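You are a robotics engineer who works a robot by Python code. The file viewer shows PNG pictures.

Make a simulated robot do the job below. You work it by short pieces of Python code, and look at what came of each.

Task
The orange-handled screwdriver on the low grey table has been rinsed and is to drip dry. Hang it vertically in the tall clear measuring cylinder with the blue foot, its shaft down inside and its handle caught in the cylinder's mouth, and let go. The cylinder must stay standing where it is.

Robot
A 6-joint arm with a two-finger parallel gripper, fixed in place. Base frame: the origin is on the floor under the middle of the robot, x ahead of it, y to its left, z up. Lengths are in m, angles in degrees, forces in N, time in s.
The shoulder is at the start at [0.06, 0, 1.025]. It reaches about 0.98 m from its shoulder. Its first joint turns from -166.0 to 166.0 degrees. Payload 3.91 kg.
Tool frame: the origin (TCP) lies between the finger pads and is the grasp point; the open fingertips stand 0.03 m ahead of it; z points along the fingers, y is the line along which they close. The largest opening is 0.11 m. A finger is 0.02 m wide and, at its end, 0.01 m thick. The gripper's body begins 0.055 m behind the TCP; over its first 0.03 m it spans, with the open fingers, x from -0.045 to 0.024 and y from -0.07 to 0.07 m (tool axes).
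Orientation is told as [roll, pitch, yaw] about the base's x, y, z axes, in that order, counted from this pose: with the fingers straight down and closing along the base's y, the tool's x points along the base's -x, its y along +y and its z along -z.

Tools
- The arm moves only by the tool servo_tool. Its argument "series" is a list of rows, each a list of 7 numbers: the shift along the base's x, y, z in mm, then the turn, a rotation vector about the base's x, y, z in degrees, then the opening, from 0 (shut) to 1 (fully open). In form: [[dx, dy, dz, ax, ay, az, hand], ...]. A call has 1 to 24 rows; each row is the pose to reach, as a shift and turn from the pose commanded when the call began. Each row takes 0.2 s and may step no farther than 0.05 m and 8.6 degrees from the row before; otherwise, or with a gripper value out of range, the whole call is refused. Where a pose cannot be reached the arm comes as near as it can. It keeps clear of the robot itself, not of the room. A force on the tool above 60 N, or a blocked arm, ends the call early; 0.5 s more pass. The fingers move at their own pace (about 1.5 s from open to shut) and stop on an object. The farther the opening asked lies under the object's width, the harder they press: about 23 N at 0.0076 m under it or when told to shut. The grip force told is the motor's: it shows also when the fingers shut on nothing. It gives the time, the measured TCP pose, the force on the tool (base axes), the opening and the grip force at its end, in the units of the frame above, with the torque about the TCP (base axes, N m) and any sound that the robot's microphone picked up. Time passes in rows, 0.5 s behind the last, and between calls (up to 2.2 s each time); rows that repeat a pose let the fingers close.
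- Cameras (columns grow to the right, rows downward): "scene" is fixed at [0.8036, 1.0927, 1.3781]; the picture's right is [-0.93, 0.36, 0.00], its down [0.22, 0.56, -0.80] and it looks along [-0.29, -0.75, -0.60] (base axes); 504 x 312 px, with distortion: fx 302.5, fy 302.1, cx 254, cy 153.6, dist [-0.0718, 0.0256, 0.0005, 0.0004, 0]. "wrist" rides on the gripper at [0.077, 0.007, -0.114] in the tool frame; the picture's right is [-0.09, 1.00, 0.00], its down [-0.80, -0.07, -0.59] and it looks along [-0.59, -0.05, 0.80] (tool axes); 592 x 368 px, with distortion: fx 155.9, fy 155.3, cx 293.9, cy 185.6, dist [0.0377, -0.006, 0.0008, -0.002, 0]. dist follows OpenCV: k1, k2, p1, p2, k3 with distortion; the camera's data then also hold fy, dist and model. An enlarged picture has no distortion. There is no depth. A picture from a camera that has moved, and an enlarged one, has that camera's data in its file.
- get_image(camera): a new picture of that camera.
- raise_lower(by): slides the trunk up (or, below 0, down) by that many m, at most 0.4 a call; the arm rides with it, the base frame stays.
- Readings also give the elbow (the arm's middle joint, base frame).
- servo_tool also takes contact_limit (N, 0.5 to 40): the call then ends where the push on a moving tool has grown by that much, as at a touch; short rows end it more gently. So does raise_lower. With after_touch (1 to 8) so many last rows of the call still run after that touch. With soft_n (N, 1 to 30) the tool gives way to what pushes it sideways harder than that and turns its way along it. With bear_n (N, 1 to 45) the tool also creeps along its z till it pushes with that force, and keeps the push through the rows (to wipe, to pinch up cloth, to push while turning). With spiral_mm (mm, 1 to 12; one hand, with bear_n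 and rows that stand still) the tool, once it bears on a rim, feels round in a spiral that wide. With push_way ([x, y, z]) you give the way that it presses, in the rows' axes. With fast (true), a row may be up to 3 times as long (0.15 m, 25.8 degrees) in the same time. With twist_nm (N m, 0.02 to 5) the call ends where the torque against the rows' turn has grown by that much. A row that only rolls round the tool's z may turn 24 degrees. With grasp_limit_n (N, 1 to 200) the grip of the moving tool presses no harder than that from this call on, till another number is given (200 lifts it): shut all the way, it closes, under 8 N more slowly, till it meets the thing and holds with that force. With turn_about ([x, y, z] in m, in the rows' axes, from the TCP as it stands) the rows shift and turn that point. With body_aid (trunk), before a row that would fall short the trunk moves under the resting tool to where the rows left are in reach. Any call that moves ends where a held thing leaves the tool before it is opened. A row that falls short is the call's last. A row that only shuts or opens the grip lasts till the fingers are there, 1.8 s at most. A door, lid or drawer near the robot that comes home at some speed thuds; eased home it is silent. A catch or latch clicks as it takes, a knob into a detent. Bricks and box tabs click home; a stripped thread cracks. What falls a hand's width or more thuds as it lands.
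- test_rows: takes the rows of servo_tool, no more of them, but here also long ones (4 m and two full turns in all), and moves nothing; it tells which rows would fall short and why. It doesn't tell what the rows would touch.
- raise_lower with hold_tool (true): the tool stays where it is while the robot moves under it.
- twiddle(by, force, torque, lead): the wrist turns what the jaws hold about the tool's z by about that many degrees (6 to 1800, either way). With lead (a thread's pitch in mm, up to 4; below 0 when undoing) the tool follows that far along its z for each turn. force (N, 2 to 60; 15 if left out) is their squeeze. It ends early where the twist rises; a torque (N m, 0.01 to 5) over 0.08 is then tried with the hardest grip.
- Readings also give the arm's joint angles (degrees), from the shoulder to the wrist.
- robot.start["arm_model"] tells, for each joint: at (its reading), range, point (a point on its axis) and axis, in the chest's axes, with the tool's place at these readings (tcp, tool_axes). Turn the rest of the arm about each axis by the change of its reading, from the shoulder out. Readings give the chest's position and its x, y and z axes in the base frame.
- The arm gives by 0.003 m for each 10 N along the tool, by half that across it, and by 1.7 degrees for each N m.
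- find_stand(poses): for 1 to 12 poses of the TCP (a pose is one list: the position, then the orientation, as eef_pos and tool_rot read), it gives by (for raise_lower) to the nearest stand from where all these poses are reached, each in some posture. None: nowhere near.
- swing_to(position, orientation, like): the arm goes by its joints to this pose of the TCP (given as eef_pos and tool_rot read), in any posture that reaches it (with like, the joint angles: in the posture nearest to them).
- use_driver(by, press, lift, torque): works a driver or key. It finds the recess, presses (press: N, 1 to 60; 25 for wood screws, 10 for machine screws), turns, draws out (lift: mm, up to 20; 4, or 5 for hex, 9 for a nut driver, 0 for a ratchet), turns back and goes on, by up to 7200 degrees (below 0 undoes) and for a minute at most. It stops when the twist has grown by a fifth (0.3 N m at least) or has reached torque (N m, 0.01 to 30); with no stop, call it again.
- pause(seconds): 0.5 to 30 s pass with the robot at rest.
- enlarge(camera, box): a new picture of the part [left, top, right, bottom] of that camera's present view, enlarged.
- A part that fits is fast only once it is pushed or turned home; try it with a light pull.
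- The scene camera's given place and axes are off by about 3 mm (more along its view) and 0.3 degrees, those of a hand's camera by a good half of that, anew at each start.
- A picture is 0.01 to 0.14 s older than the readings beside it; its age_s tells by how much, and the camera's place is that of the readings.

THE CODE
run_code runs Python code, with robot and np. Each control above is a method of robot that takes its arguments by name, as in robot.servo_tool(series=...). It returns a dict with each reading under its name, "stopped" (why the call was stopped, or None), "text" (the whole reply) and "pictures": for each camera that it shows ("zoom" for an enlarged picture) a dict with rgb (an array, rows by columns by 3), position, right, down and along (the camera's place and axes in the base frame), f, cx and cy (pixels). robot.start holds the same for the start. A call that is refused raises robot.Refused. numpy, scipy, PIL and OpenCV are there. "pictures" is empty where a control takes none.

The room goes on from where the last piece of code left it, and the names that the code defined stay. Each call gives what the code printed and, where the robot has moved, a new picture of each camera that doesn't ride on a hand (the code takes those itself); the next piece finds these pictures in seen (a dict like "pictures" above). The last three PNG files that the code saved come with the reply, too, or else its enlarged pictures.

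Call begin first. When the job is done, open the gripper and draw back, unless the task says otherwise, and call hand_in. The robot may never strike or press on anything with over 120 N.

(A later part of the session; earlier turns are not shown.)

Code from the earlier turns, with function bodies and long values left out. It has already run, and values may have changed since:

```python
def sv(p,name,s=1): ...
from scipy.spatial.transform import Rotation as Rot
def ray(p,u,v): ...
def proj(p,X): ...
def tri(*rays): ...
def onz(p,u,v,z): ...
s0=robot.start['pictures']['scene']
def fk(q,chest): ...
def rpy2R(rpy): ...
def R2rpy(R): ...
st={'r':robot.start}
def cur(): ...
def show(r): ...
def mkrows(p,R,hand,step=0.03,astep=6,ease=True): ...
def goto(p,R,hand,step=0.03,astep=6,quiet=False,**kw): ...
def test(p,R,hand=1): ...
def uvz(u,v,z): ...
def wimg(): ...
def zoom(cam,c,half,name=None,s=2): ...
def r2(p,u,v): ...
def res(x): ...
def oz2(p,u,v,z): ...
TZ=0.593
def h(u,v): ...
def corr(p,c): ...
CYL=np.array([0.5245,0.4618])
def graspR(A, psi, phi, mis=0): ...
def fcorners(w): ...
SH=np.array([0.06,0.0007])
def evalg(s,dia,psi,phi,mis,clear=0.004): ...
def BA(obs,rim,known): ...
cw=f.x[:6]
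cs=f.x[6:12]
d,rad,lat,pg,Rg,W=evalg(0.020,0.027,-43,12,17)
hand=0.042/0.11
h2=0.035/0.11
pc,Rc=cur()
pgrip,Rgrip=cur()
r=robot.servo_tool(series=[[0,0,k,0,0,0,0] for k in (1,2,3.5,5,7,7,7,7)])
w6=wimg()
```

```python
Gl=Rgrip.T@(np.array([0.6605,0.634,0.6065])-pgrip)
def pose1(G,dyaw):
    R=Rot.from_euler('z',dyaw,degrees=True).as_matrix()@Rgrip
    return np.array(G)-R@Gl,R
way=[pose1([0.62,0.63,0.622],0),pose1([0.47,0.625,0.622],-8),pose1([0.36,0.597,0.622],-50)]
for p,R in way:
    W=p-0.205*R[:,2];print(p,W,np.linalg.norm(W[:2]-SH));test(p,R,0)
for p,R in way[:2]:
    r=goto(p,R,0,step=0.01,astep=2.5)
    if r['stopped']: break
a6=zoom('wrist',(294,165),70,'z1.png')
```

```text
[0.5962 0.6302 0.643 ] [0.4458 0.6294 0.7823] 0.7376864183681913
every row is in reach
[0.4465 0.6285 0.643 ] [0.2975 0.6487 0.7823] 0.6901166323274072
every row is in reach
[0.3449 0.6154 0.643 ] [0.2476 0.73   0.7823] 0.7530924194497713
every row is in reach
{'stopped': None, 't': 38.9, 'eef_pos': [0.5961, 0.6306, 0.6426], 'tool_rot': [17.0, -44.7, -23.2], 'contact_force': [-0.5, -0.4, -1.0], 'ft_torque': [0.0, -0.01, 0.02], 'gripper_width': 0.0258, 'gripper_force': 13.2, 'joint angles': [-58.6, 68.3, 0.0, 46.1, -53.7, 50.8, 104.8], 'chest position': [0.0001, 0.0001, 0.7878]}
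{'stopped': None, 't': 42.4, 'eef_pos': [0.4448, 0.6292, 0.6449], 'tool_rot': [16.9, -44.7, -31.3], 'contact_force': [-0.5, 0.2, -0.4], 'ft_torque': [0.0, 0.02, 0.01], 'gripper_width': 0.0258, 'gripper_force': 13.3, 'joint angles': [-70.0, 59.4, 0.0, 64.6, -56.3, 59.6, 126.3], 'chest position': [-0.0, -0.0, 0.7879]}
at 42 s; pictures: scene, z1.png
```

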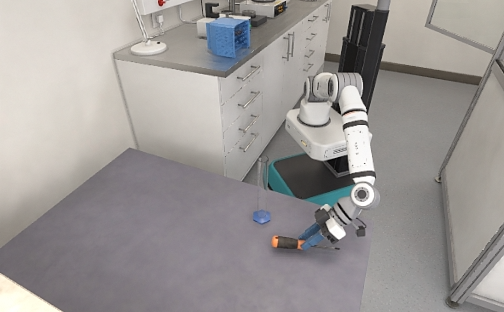

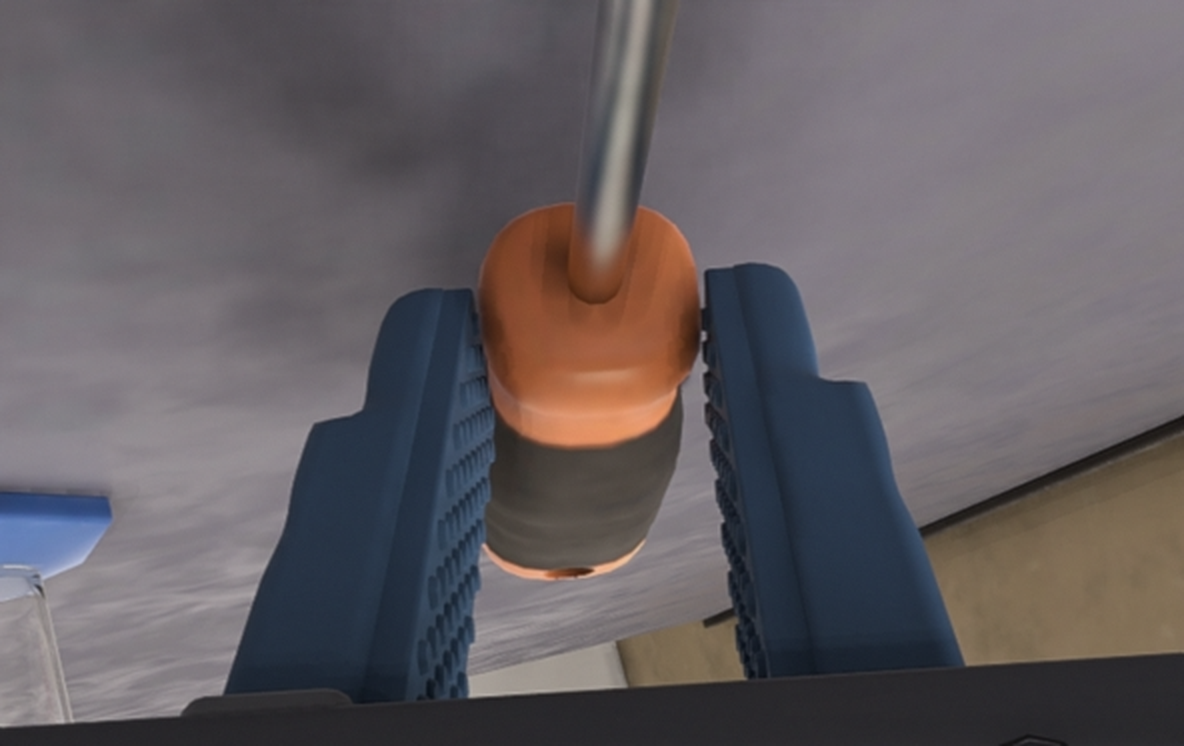

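```python
p,R=way[2]
r=goto(p,R,0,step=0.008,astep=2.5)
p2,R2=pose1([0.36,0.597,0.611],-50)
r=goto(p2,R2,0,step=0.003)
r=robot.pause(seconds=0.6); st['r']=r; show(r)
r=robot.servo_tool(series=[[0,0,-0.7*k,0,0,0,0] for k in range(1,11)],contact_limit=2.5); st['r']=r; show(r)
a6=zoom('wrist',(294,165),70,'z1.png')
s6=zoom('scene',proj(s0,[0.36,0.62,0.63])[0],60,'z2.png')
```

```text
{'stopped': None, 't': 46.2, 'eef_pos': [0.347, 0.6147, 0.6432], 'tool_rot': [17.1, -45.0, -73.1], 'contact_force': [-0.6, 0.0, -1.4], 'ft_torque': [-0.01, 0.03, 0.02], 'gripper_width': 0.0258, 'gripper_force': 13.1, 'joint angles': [-75.5, 72.6, 0.0, 37.1, -37.7, 99.8, 144.9], 'chest position': [-0.0001, -0.0, 0.7879]}
{'stopped': None, 't': 47.4, 'eef_pos': [0.3448, 0.6152, 0.6298], 'tool_rot': [17.1, -45.0, -73.0], 'contact_force': [-0.4, 0.0, -0.1], 'ft_torque': [0.03, 0.01, 0.0], 'gripper_width': 0.0258, 'gripper_force': 13.2, 'joint angles': [-75.7, 73.4, 0.0, 37.6, -37.5, 98.9, 145.8], 'chest position': [-0.0, 0.0001, 0.7878]}
{'stopped': None, 't': 48.0, 'eef_pos': [0.3447, 0.6152, 0.63], 'tool_rot': [17.1, -45.0, -73.0], 'contact_force': [0.0, 0.3, -0.4], 'ft_torque': [0.01, 0.01, -0.01], 'gripper_width': 0.0258, 'gripper_force': 13.4, 'joint angles': [-75.7, 73.3, 0.0, 37.6, -37.5, 98.9, 145.8], 'chest position': [-0.0, 0.0001, 0.7878]}
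{'stopped': "stopped in row 8: the force on the tool changed by as much as was asked; the commanded pose now lies on the row's line, as far along as the tool got", 't': 50.2, 'eef_pos': [0.3431, 0.6145, 0.6278], 'tool_rot': [17.1, -45.0, -73.1], 'contact_force': [0.5, 0.4, 0.5], 'ft_torque': [-0.07, 0.0, -0.01], 'gripper_width': 0.0258, 'gripper_force': 13.6, 'joint angles': [-75.7, 73.6, 0.0, 37.6, -37.5, 98.8, 145.9], 'chest position': [-0.0001, -0.0, 0.7878]}
at 50 s; pictures: scene, z1.png, z2.png
```

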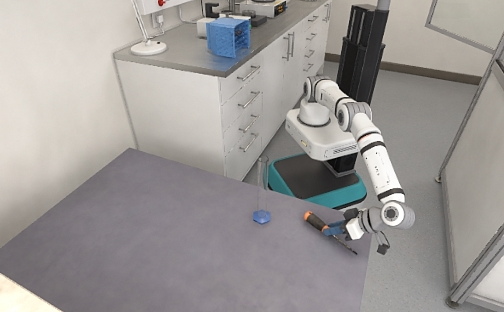

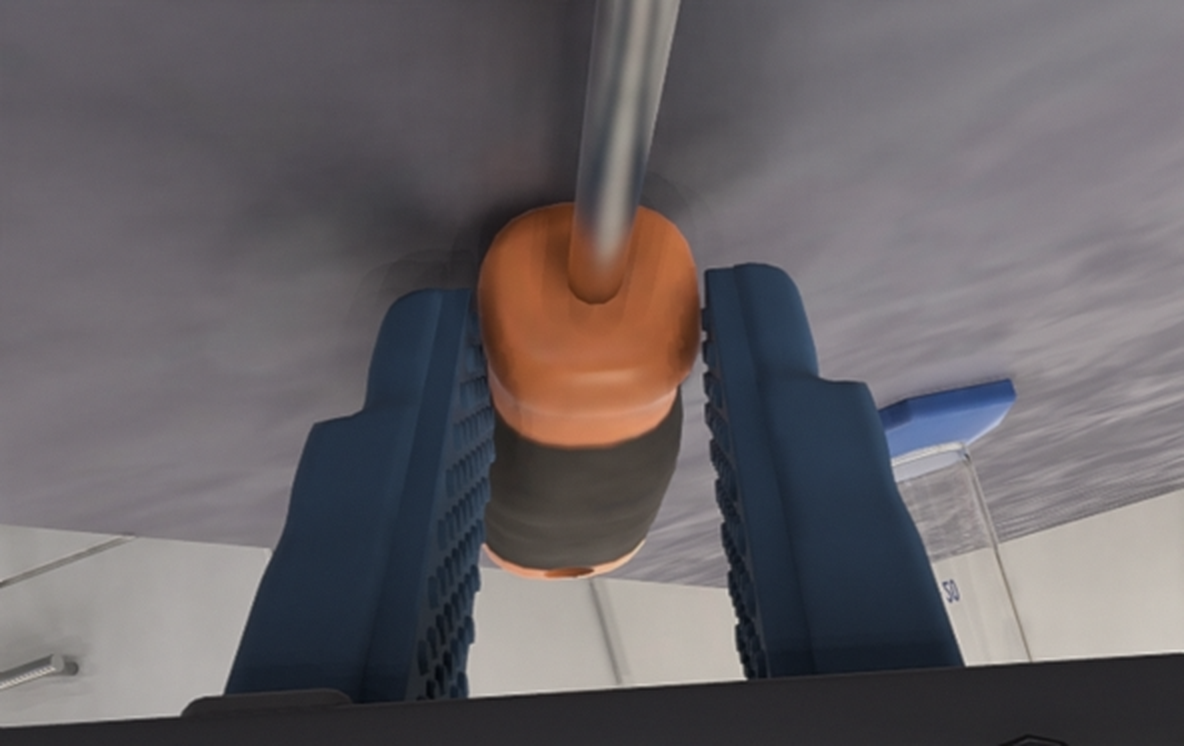

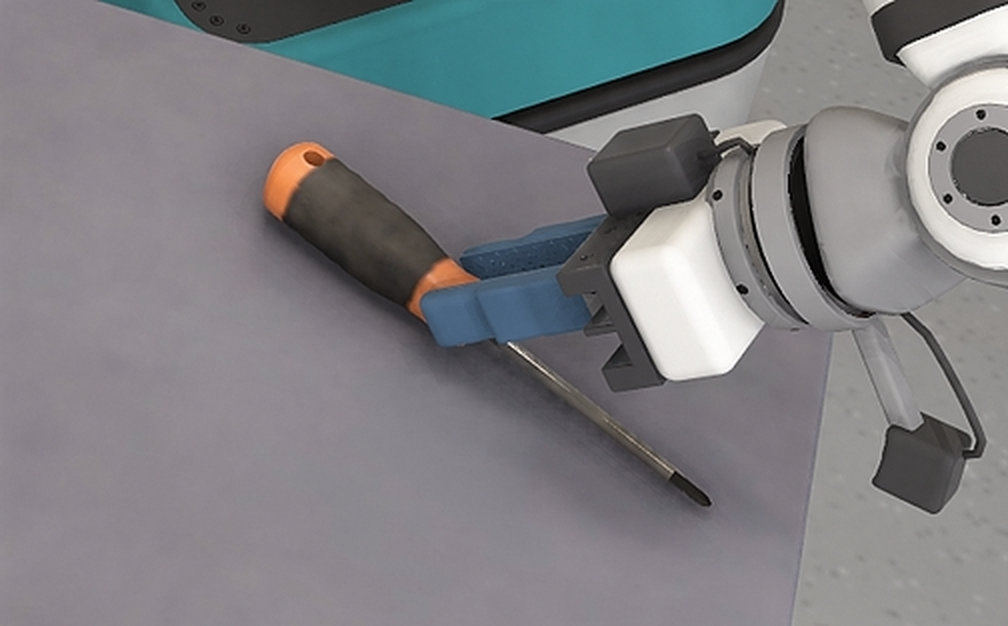

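```python
hh=0.038/0.11
r=robot.servo_tool(series=[[0,0,0,0,0,0,0.25],[0,0,0,0,0,0,0.27],[0,0,0.5,0,0,0,0.30],[0,0,1,0,0,0,hh],[0,0,1,0,0,0,hh]]); st['r']=r; show(r)
a6=zoom('wrist',(294,165),70,'z1.png')
r=robot.pause(seconds=1.5); st['r']=r
a7=zoom('wrist',(294,165),70,'z2.png')
print(np.abs(a6['rgb'].astype(float)-a7['rgb']).mean())
```

```text
{'stopped': None, 't': 51.5, 'eef_pos': [0.345, 0.615, 0.6288], 'tool_rot': [17.2, -44.9, -73.1], 'contact_force': [0.5, -0.1, 0.8], 'ft_torque': [0.03, -0.01, -0.01], 'gripper_width': 0.0379, 'gripper_force': 0.0, 'joint angles': [-75.7, 73.4, 0.0, 37.9, -37.5, 98.6, 146.2], 'chest position': [-0.0001, -0.0, 0.7879]}
5.9702301161751565
at 53 s; pictures: scene, z1.png, z2.png
```

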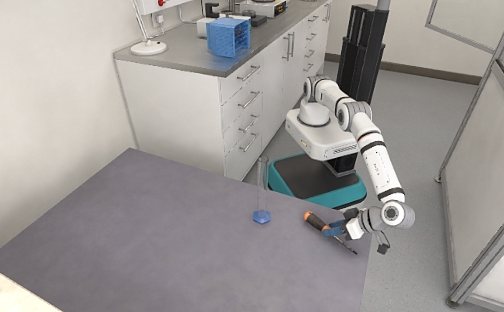

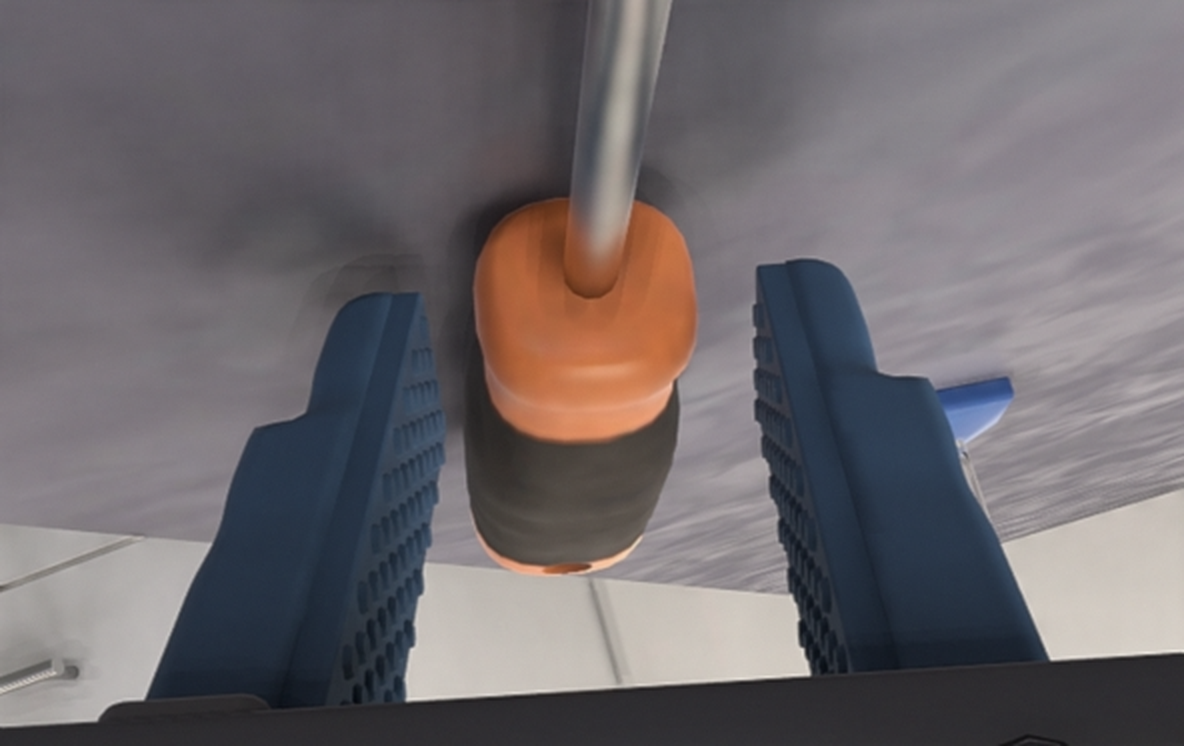

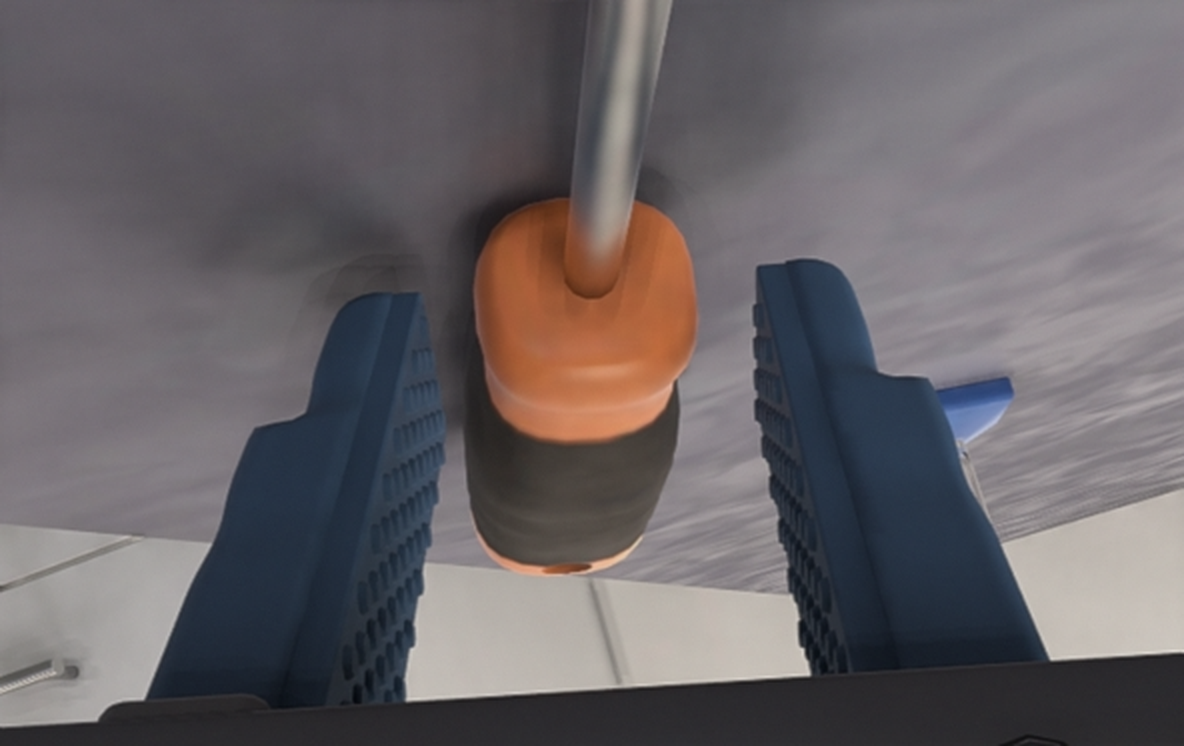

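```python
pc,Rc=cur()
goto(pc+np.array([-0.005,0.0,0.06]),Rc,hh,step=0.01)
p=np.array([0.362,0.585,0.70]);R=rpy2R([0,0,-70])
test(p,R,0.6)
goto(p,R,0.6,step=0.02,astep=4)
r=robot.pause(seconds=0.6); st['r']=r; show(r)
w8=wimg();sv(w8,'w.png',2)
a8=zoom('wrist',proj(w8,[0.355,0.61,0.606])[0],150,'z1.png')
s8=zoom('scene',proj(s0,[0.355,0.62,0.62])[0],50,'z2.png')
```

```text
{'stopped': None, 't': 54.8, 'eef_pos': [0.3382, 0.6159, 0.6884], 'tool_rot': [17.2, -44.9, -73.1], 'contact_force': [-0.9, -0.8, 0.6], 'ft_torque': [0.02, 0.01, -0.05], 'gripper_width': 0.0379, 'gripper_force': 0.0, 'joint angles': [-76.1, 68.7, 0.0, 38.0, -37.8, 102.3, 143.6], 'chest position': [-0.0, -0.0, 0.7878]}
every row is in reach
{'stopped': None, 't': 57.7, 'eef_pos': [0.3618, 0.5831, 0.7004], 'tool_rot': [-0.3, 0.2, -70.1], 'contact_force': [-0.3, 1.2, 0.0], 'ft_torque': [0.02, -0.03, -0.01], 'gripper_width': 0.0657, 'gripper_force': 0.0, 'joint angles': [-62.6, 45.3, 0.0, 72.2, 0.4, 62.5, 132.5], 'chest position': [-0.0, -0.0, 0.7878]}
{'stopped': None, 't': 58.3, 'eef_pos': [0.3616, 0.5831, 0.7005], 'tool_rot': [-0.2, 0.2, -70.1], 'contact_force': [0.0, 0.0, -0.2], 'ft_torque': [0.02, 0.02, 0.02], 'gripper_width': 0.0657, 'gripper_force': 0.1, 'joint angles': [-62.6, 45.3, 0.0, 72.2, 0.3, 62.6, 132.6], 'chest position': [-0.0, -0.0, 0.7879]}
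at 58 s; pictures: scene, w.png, z1.png, z2.png
```

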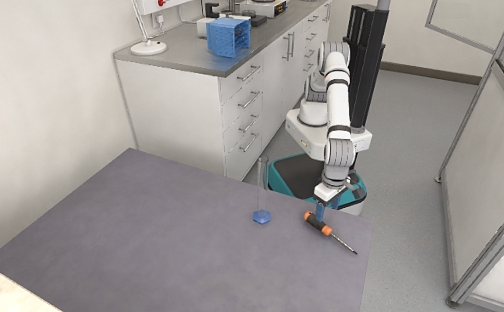

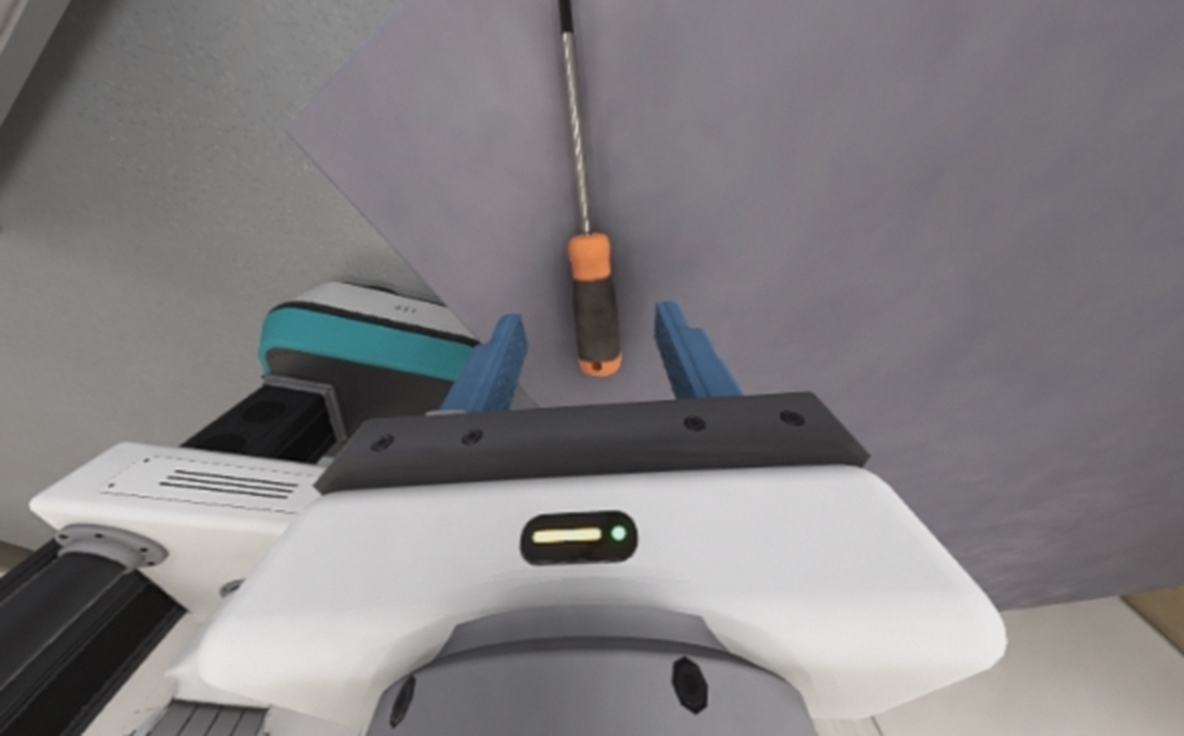

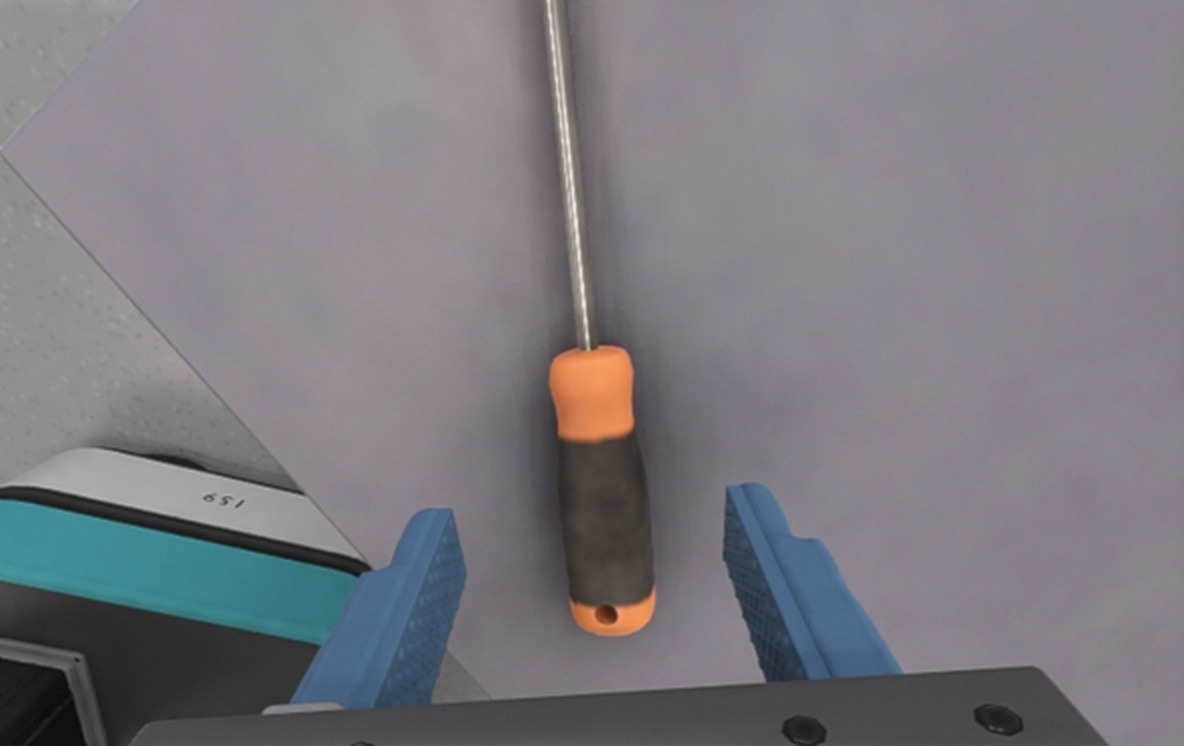

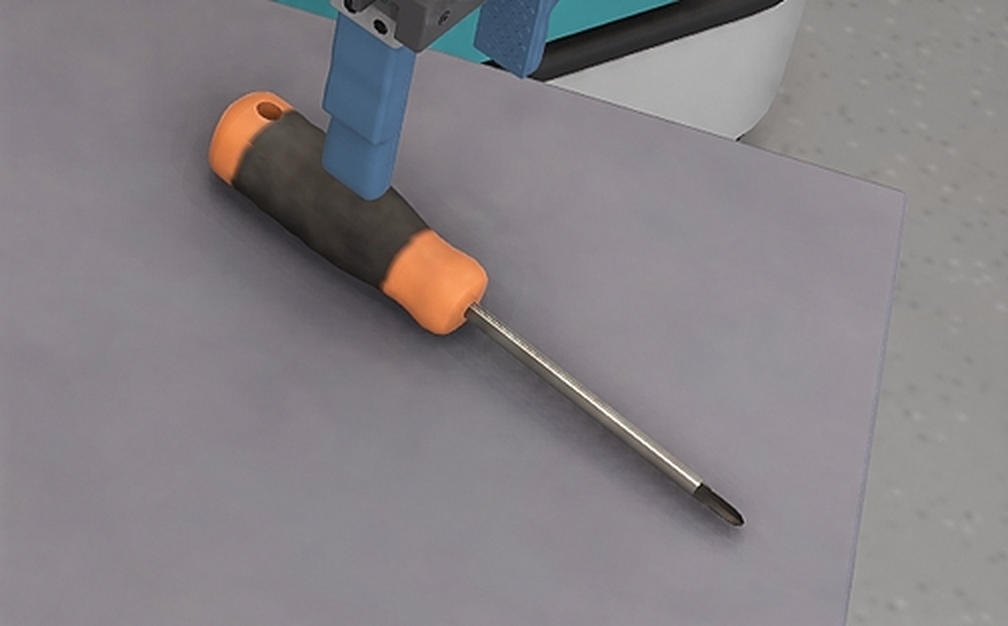

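```python
def rw(p,u,v): return ray(corr(p,cw),*h(u,v))
def rs(p,u,v): return ray(corr(p,cs),*h(u,v))
def atz(rr,z): o,d=rr; return o+d*(z-o[2])/d[2]
c_,e=tri(rw(a8,589,350),rs(s8,471,311));print('col',c_,e)
b_,e=tri(rw(w8,568,32),rs(s8,698,488));print('blk',b_,e)
print(atz(rw(a8,589,350),0.6055),atz(rw(w8,568,32),0.600),atz(rs(s8,743,524),0.599))
for n,A_,B_,z in [('collar',(549,382),(633,374),0.606),('neck',(558,432),(634,427),0.607),('max',(561,520),(649,513),0.609),('rear',(570,600),(656,593),0.61)]:
    oa,da=rw(a8,*A_);ob,db=rw(a8,*B_);m=atz(rw(a8,(A_[0]+B_[0])/2,(A_[1]+B_[1])/2),z)
    print(n,m,np.arccos(da@db)*np.linalg.norm(m-oa))
col2=atz(rw(a8,589,350),0.6055);A2=atz(rw(w8,568,32),0.600)-col2;A2/=np.linalg.norm(A2);print(A2,np.degrees(np.arctan2(A2[1],A2[0])))
for psi in (20,25,30):
    R=graspR(A2,psi,0);G=col2-A2*0.066
    low=(fcorners(0.05)@R.T)[:,2].min();k=(TZ+0.002-low-G[2])/(-R[2,2]);p=G-k*R[:,2]
    W=p-0.205*R[:,2];print(psi,k,p,W,np.linalg.norm(W[:2]-CYL),R2rpy(R));test(p,R,0.5)
```

```text
col [0.3545 0.6142 0.6063] [0.00042597666382062635, 0.00042597666382070885]
blk [0.3239 0.6939 0.602 ] [0.0005486019542690817, 0.0005486019542690784]
[0.3544 0.6144 0.6055] [0.3233 0.6945 0.6   ] [0.3176 0.7076 0.599 ]
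collar [0.3571 0.6067 0.606 ] 0.026390728193477663
neck [0.3628 0.5918 0.607 ] 0.024864931588111386
max [0.374  0.5634 0.609 ] 0.031059012055349413
rear [0.386  0.5323 0.61  ] 0.03290207909002363
[-0.3608  0.9304 -0.0639] 111.19658594100648
20 0.017596218906614152 [0.38   0.5484 0.6266] [0.4008 0.4946 0.8233] 0.12797258838033992 [  0.      16.3376 -68.8034]
every row is in reach
25 0.01810753574583201 [0.3806 0.5469 0.6266] [0.4075 0.4773 0.8175] 0.11800328706688848 [  0.      21.3376 -68.8034]
every row is in reach
30 0.018530070232960882 [0.3811 0.5453 0.6263] [0.414  0.4605 0.81  ] 0.11048111623495743 [ -0.      26.3376 -68.8034]
every row is in reach
at 58 s; pictures: scene
```

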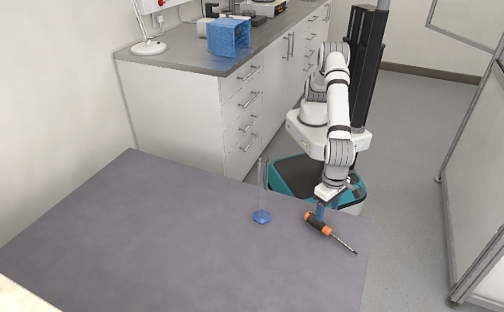

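```python
Rg2=R;pg2=p.copy();hand=0.052/0.11
goto(pg2+np.array([0,0,0.045]),Rg2,hand,step=0.01,astep=2.5)
r=robot.pause(seconds=0.5); st['r']=r; show(r)
a9=zoom('wrist',(294,140),130,'z1.png')
s9=zoom('scene',proj(s0,[0.42,0.52,0.72])[0],90,'z2.png')
```

```text
{'stopped': None, 't': 60.8, 'eef_pos': [0.3818, 0.5469, 0.6716], 'tool_rot': [0.3, 26.3, -68.8], 'contact_force': [1.4, 0.5, -0.7], 'ft_torque': [-0.01, 0.01, 0.0], 'gripper_width': 0.0514, 'gripper_force': 0.1, 'joint angles': [-52.5, 39.1, 0.0, 92.8, 36.4, 39.4, 94.5], 'chest position': [-0.0001, -0.0001, 0.7879]}
{'stopped': None, 't': 61.3, 'eef_pos': [0.3817, 0.547, 0.6716], 'tool_rot': [0.3, 26.3, -68.8], 'contact_force': [0.1, -0.8, 0.1], 'ft_torque': [0.04, 0.02, 0.01], 'gripper_width': 0.0514, 'gripper_force': 0.1, 'joint angles': [-52.5, 39.1, 0.0, 92.8, 36.3, 39.5, 94.7], 'chest position': [-0.0, -0.0, 0.7879]}
at 61 s; pictures: scene, z1.png, z2.png
```

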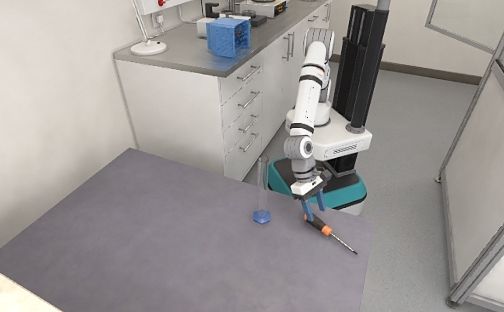

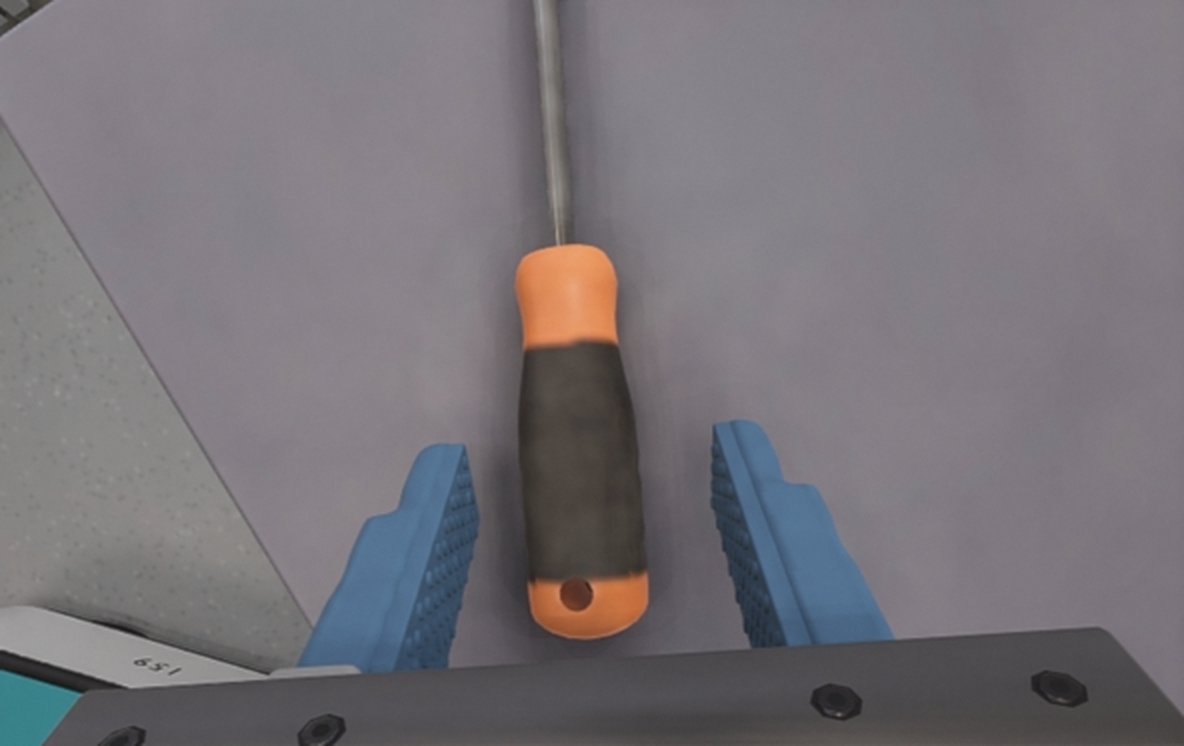

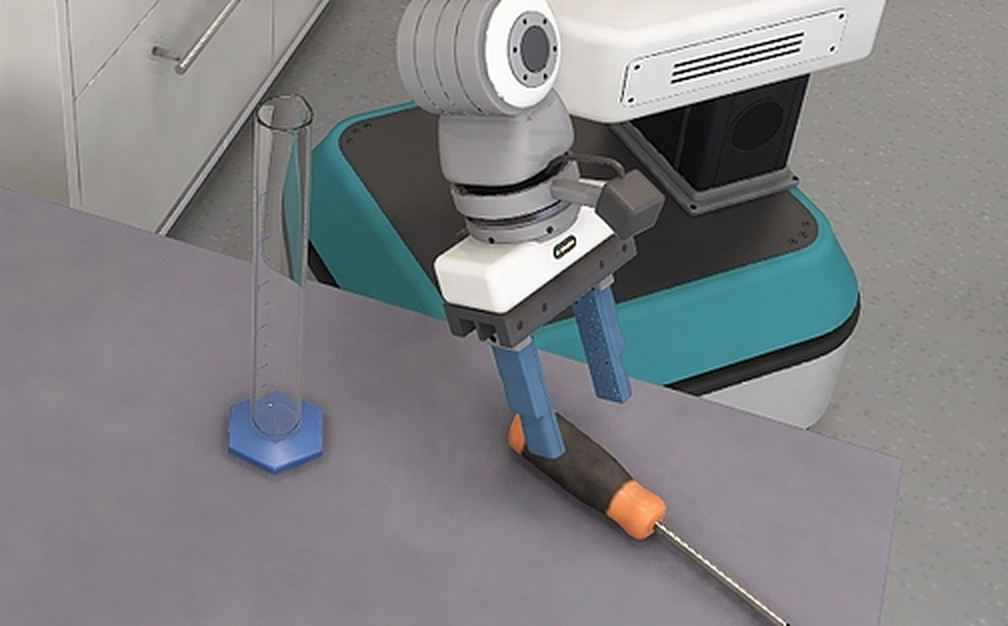

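```python
goto(pg2+np.array([0,0,0.012]),Rg2,hand,step=0.004,contact_limit=4)
r=robot.pause(seconds=0.5); st['r']=r
r=goto(pg2+np.array([0,0,0.001]),Rg2,hand,step=0.002,contact_limit=3)
a9=zoom('wrist',(294,140),130,'z1.png')
pc,Rc=cur();print((fcorners(0.05)@Rc.T+pc)[:,2]-TZ, Rc.T@(col2-A2*0.066-pc))
r=robot.servo_tool(series=[[0,0,0,0,0,0,0]]*4,grasp_limit_n=25); st['r']=r; show(r)
a10=zoom('wrist',(294,140),130,'z2.png')
s9=zoom('scene',proj(s0,[0.36,0.6,0.63])[0],55,'z3.png')
```

```text
{'stopped': None, 't': 63.5, 'eef_pos': [0.3809, 0.5458, 0.6372], 'tool_rot': [-0.3, 26.5, -69.0], 'contact_force': [0.3, 0.2, -0.1], 'ft_torque': [0.0, 0.0, 0.01], 'gripper_width': 0.0514, 'gripper_force': 0.1, 'joint angles': [-52.4, 42.0, 0.0, 93.7, 39.9, 36.9, 90.3], 'chest position': [-0.0, -0.0, 0.7879]}
{'stopped': None, 't': 65.4, 'eef_pos': [0.3821, 0.5438, 0.6276], 'tool_rot': [-0.3, 26.5, -68.9], 'contact_force': [-0.1, -0.6, -0.4], 'ft_torque': [0.0, 0.01, -0.01], 'gripper_width': 0.0514, 'gripper_force': 0.0, 'joint angles': [-52.3, 43.0, 0.0, 93.9, 40.9, 36.0, 89.0], 'chest position': [-0.0, -0.0, 0.7878]}
[0.0034 0.0035 0.0032 0.0031 0.0123 0.0124 0.0121 0.0121] [ 0.001  -0.0002  0.0205]
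{'stopped': None, 't': 66.8, 'eef_pos': [0.3808, 0.5431, 0.6271], 'tool_rot': [-0.2, 26.2, -68.9], 'contact_force': [0.5, 0.2, -0.4], 'ft_torque': [-0.03, -0.04, -0.03], 'gripper_width': 0.033, 'gripper_force': 22.8, 'joint angles': [-52.5, 43.0, 0.0, 93.7, 39.8, 36.0, 90.2], 'chest position': [-0.0, -0.0, 0.7879]}
at 67 s; pictures: scene, z1.png, z2.png, z3.png
```

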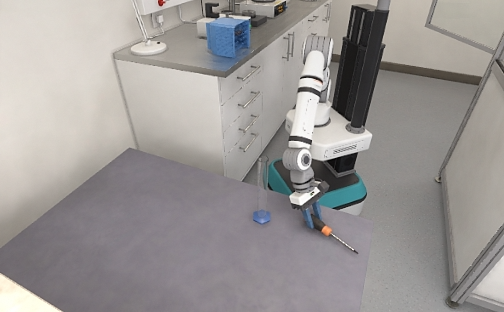

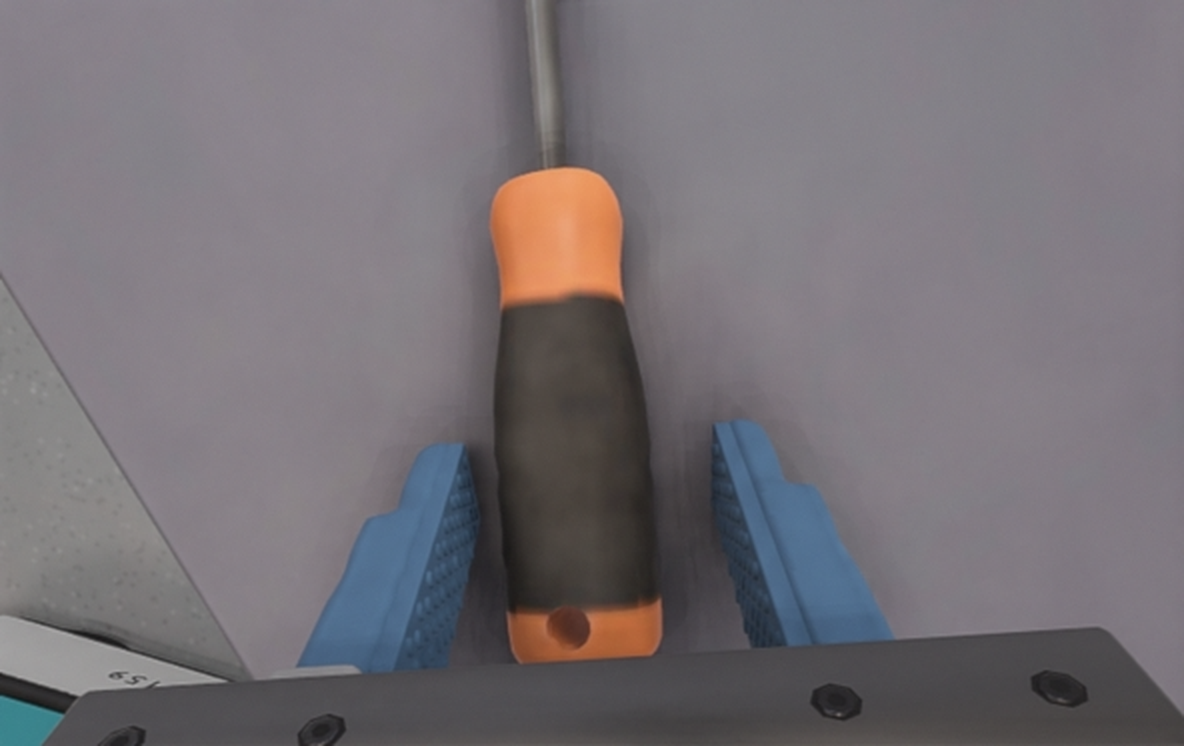

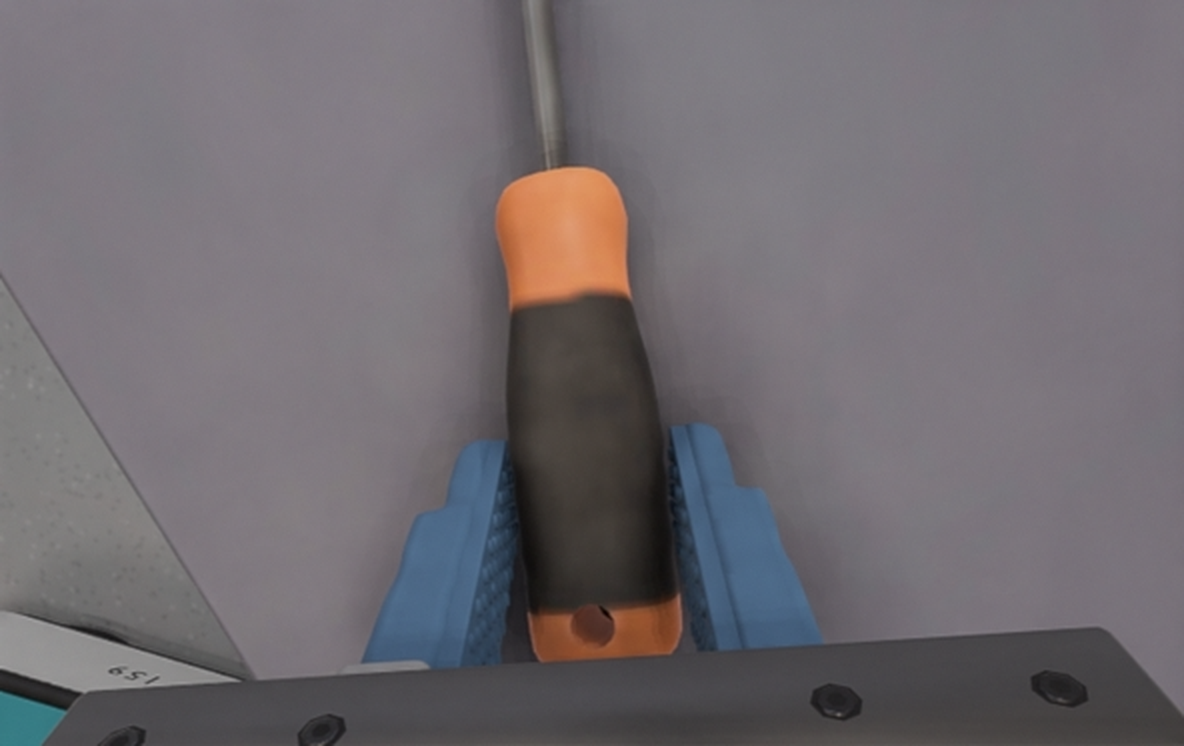

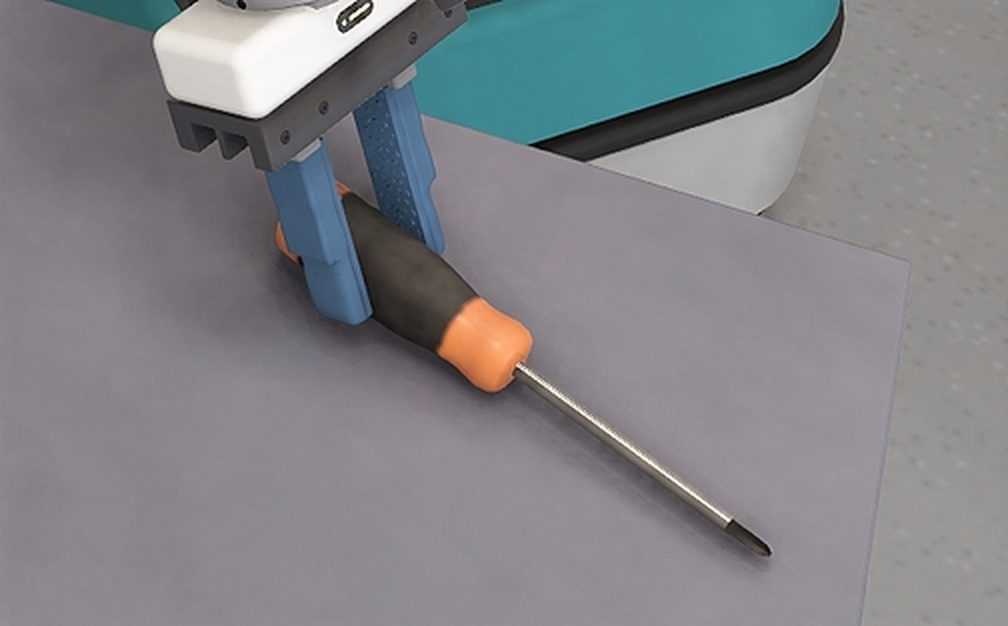

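```python
pgrip2,Rgrip2=cur()
r=robot.servo_tool(series=[[0,0,k,0,0,0,0] for k in (2,5,9,14,20,20,20,20)]); st['r']=r; show(r)
a11=zoom('wrist',(294,140),130,'z1.png')
pc,Rc=cur()
goto([0.35,0.56,0.72],Rc,0,step=0.012)
r=robot.raise_lower(by=0.24); st['r']=r; show(r)
a12=zoom('wrist',(294,140),130,'z2.png')
```

```text
{'stopped': None, 't': 68.5, 'eef_pos': [0.3825, 0.5444, 0.6478], 'tool_rot': [-0.2, 26.1, -68.8], 'contact_force': [-0.3, 0.0, -1.3], 'ft_torque': [-0.05, 0.0, -0.03], 'gripper_width': 0.033, 'gripper_force': 23.4, 'joint angles': [-52.3, 41.0, 0.0, 93.5, 37.9, 37.8, 92.3], 'chest position': [-0.0, -0.0, 0.7878]}
{'stopped': None, 't': 70.3, 'eef_pos': [0.348, 0.56, 0.7197], 'tool_rot': [-0.1, 26.1, -68.8], 'contact_force': [-0.2, 0.5, -1.3], 'ft_torque': [-0.07, -0.02, 0.0], 'gripper_width': 0.033, 'gripper_force': 23.1, 'joint angles': [-56.0, 34.3, 0.0, 92.8, 32.5, 42.2, 102.5], 'chest position': [-0.0, -0.0, 0.7878]}
{'stopped': None, 't': 73.8, 'eef_pos': [0.3471, 0.5608, 0.9595], 'tool_rot': [-0.2, 26.1, -68.8], 'contact_force': [0.4, -0.8, -0.3], 'ft_torque': [-0.04, -0.01, 0.0], 'gripper_width': 0.0332, 'gripper_force': 23.3, 'joint angles': [-56.0, 34.3, 0.0, 92.8, 32.5, 42.3, 102.5], 'chest position': [0.0004, -0.0005, 1.027]}
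at 74 s; pictures: scene, z1.png, z2.png
```

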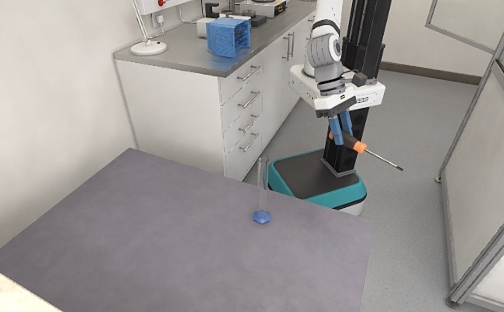

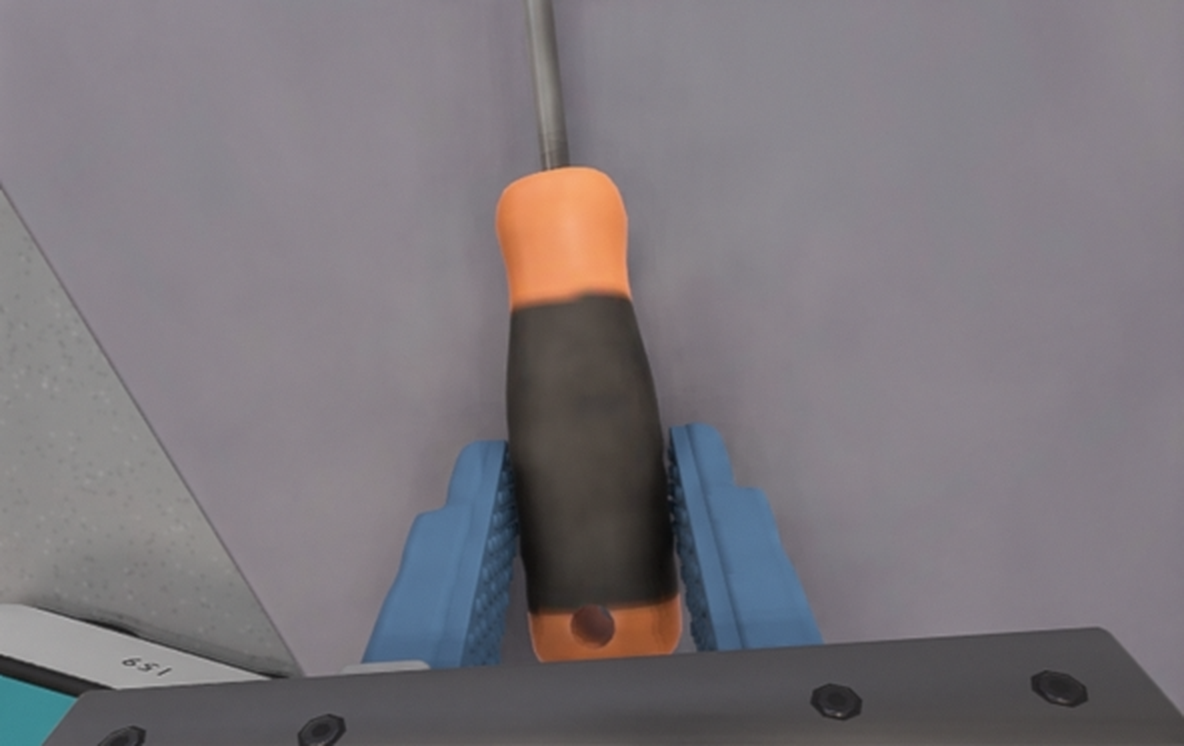

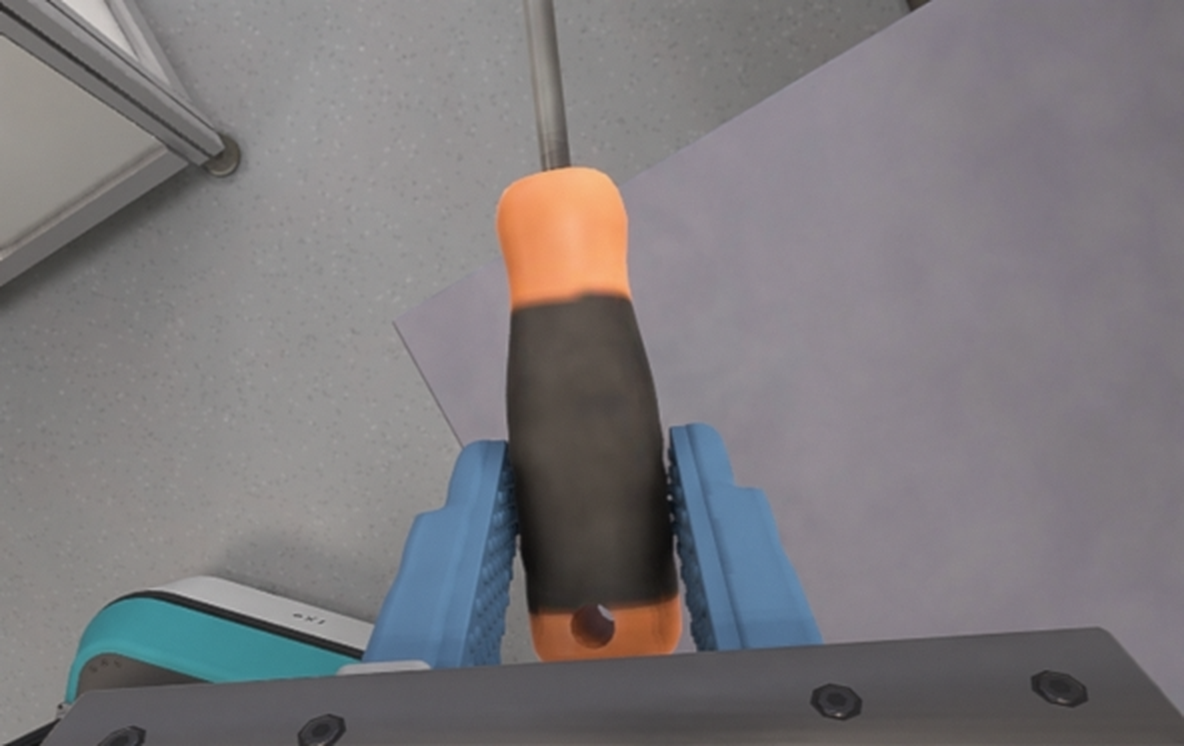

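```python
colL=Rgrip2.T@(col2-pgrip2);AL=Rgrip2.T@A2;print(colL,AL)
hv=[]
def snap(name):
    r=robot.pause(seconds=0.6); st['r']=r
    pc,Rc=cur()
    z=zoom('scene',proj(s0,pc+Rc@(colL+AL*0.0))[0],75,name)
    hv.append((z,pc,Rc));return z
snap('z1.png')
for p,rpy,nm in [([0.40,0.59,0.97],[0,-15,-35],'z2.png'),([0.42,0.57,0.97],[0,-60,-24],'z3.png')]:
    R=rpy2R(rpy);t_=test(p,R,0)
    if 'every row' not in t_['text']: break
    r=goto(p,R,0,step=0.012,astep=3)
    snap(nm)
```

```text
[0.0587 0.0012 0.053 ] [0.8672 0.0001 0.4979]
every row is in reach
{'stopped': None, 't': 78.4, 'eef_pos': [0.402, 0.5884, 0.9702], 'tool_rot': [-0.1, -14.8, -35.2], 'contact_force': [-0.4, -1.1, -1.0], 'ft_torque': [-0.01, -0.03, 0.0], 'gripper_width': 0.0332, 'gripper_force': 23.1, 'joint angles': [-64.2, 49.1, 0.0, 61.1, -15.3, 73.0, 104.3], 'chest position': [0.0004, -0.0006, 1.027]}
every row is in reach
{'stopped': None, 't': 82.6, 'eef_pos': [0.4193, 0.5706, 0.9699], 'tool_rot': [-0.3, -60.3, -23.3], 'contact_force': [0.1, -0.2, -1.1], 'ft_torque': [-0.03, 0.01, -0.01], 'gripper_width': 0.0332, 'gripper_force': 22.9, 'joint angles': [-73.1, 52.3, 0.0, 70.8, -61.4, 79.3, 122.0], 'chest position': [0.0004, -0.0003, 1.027]}
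at 83 s; pictures: scene, z1.png, z2.png, z3.png
```

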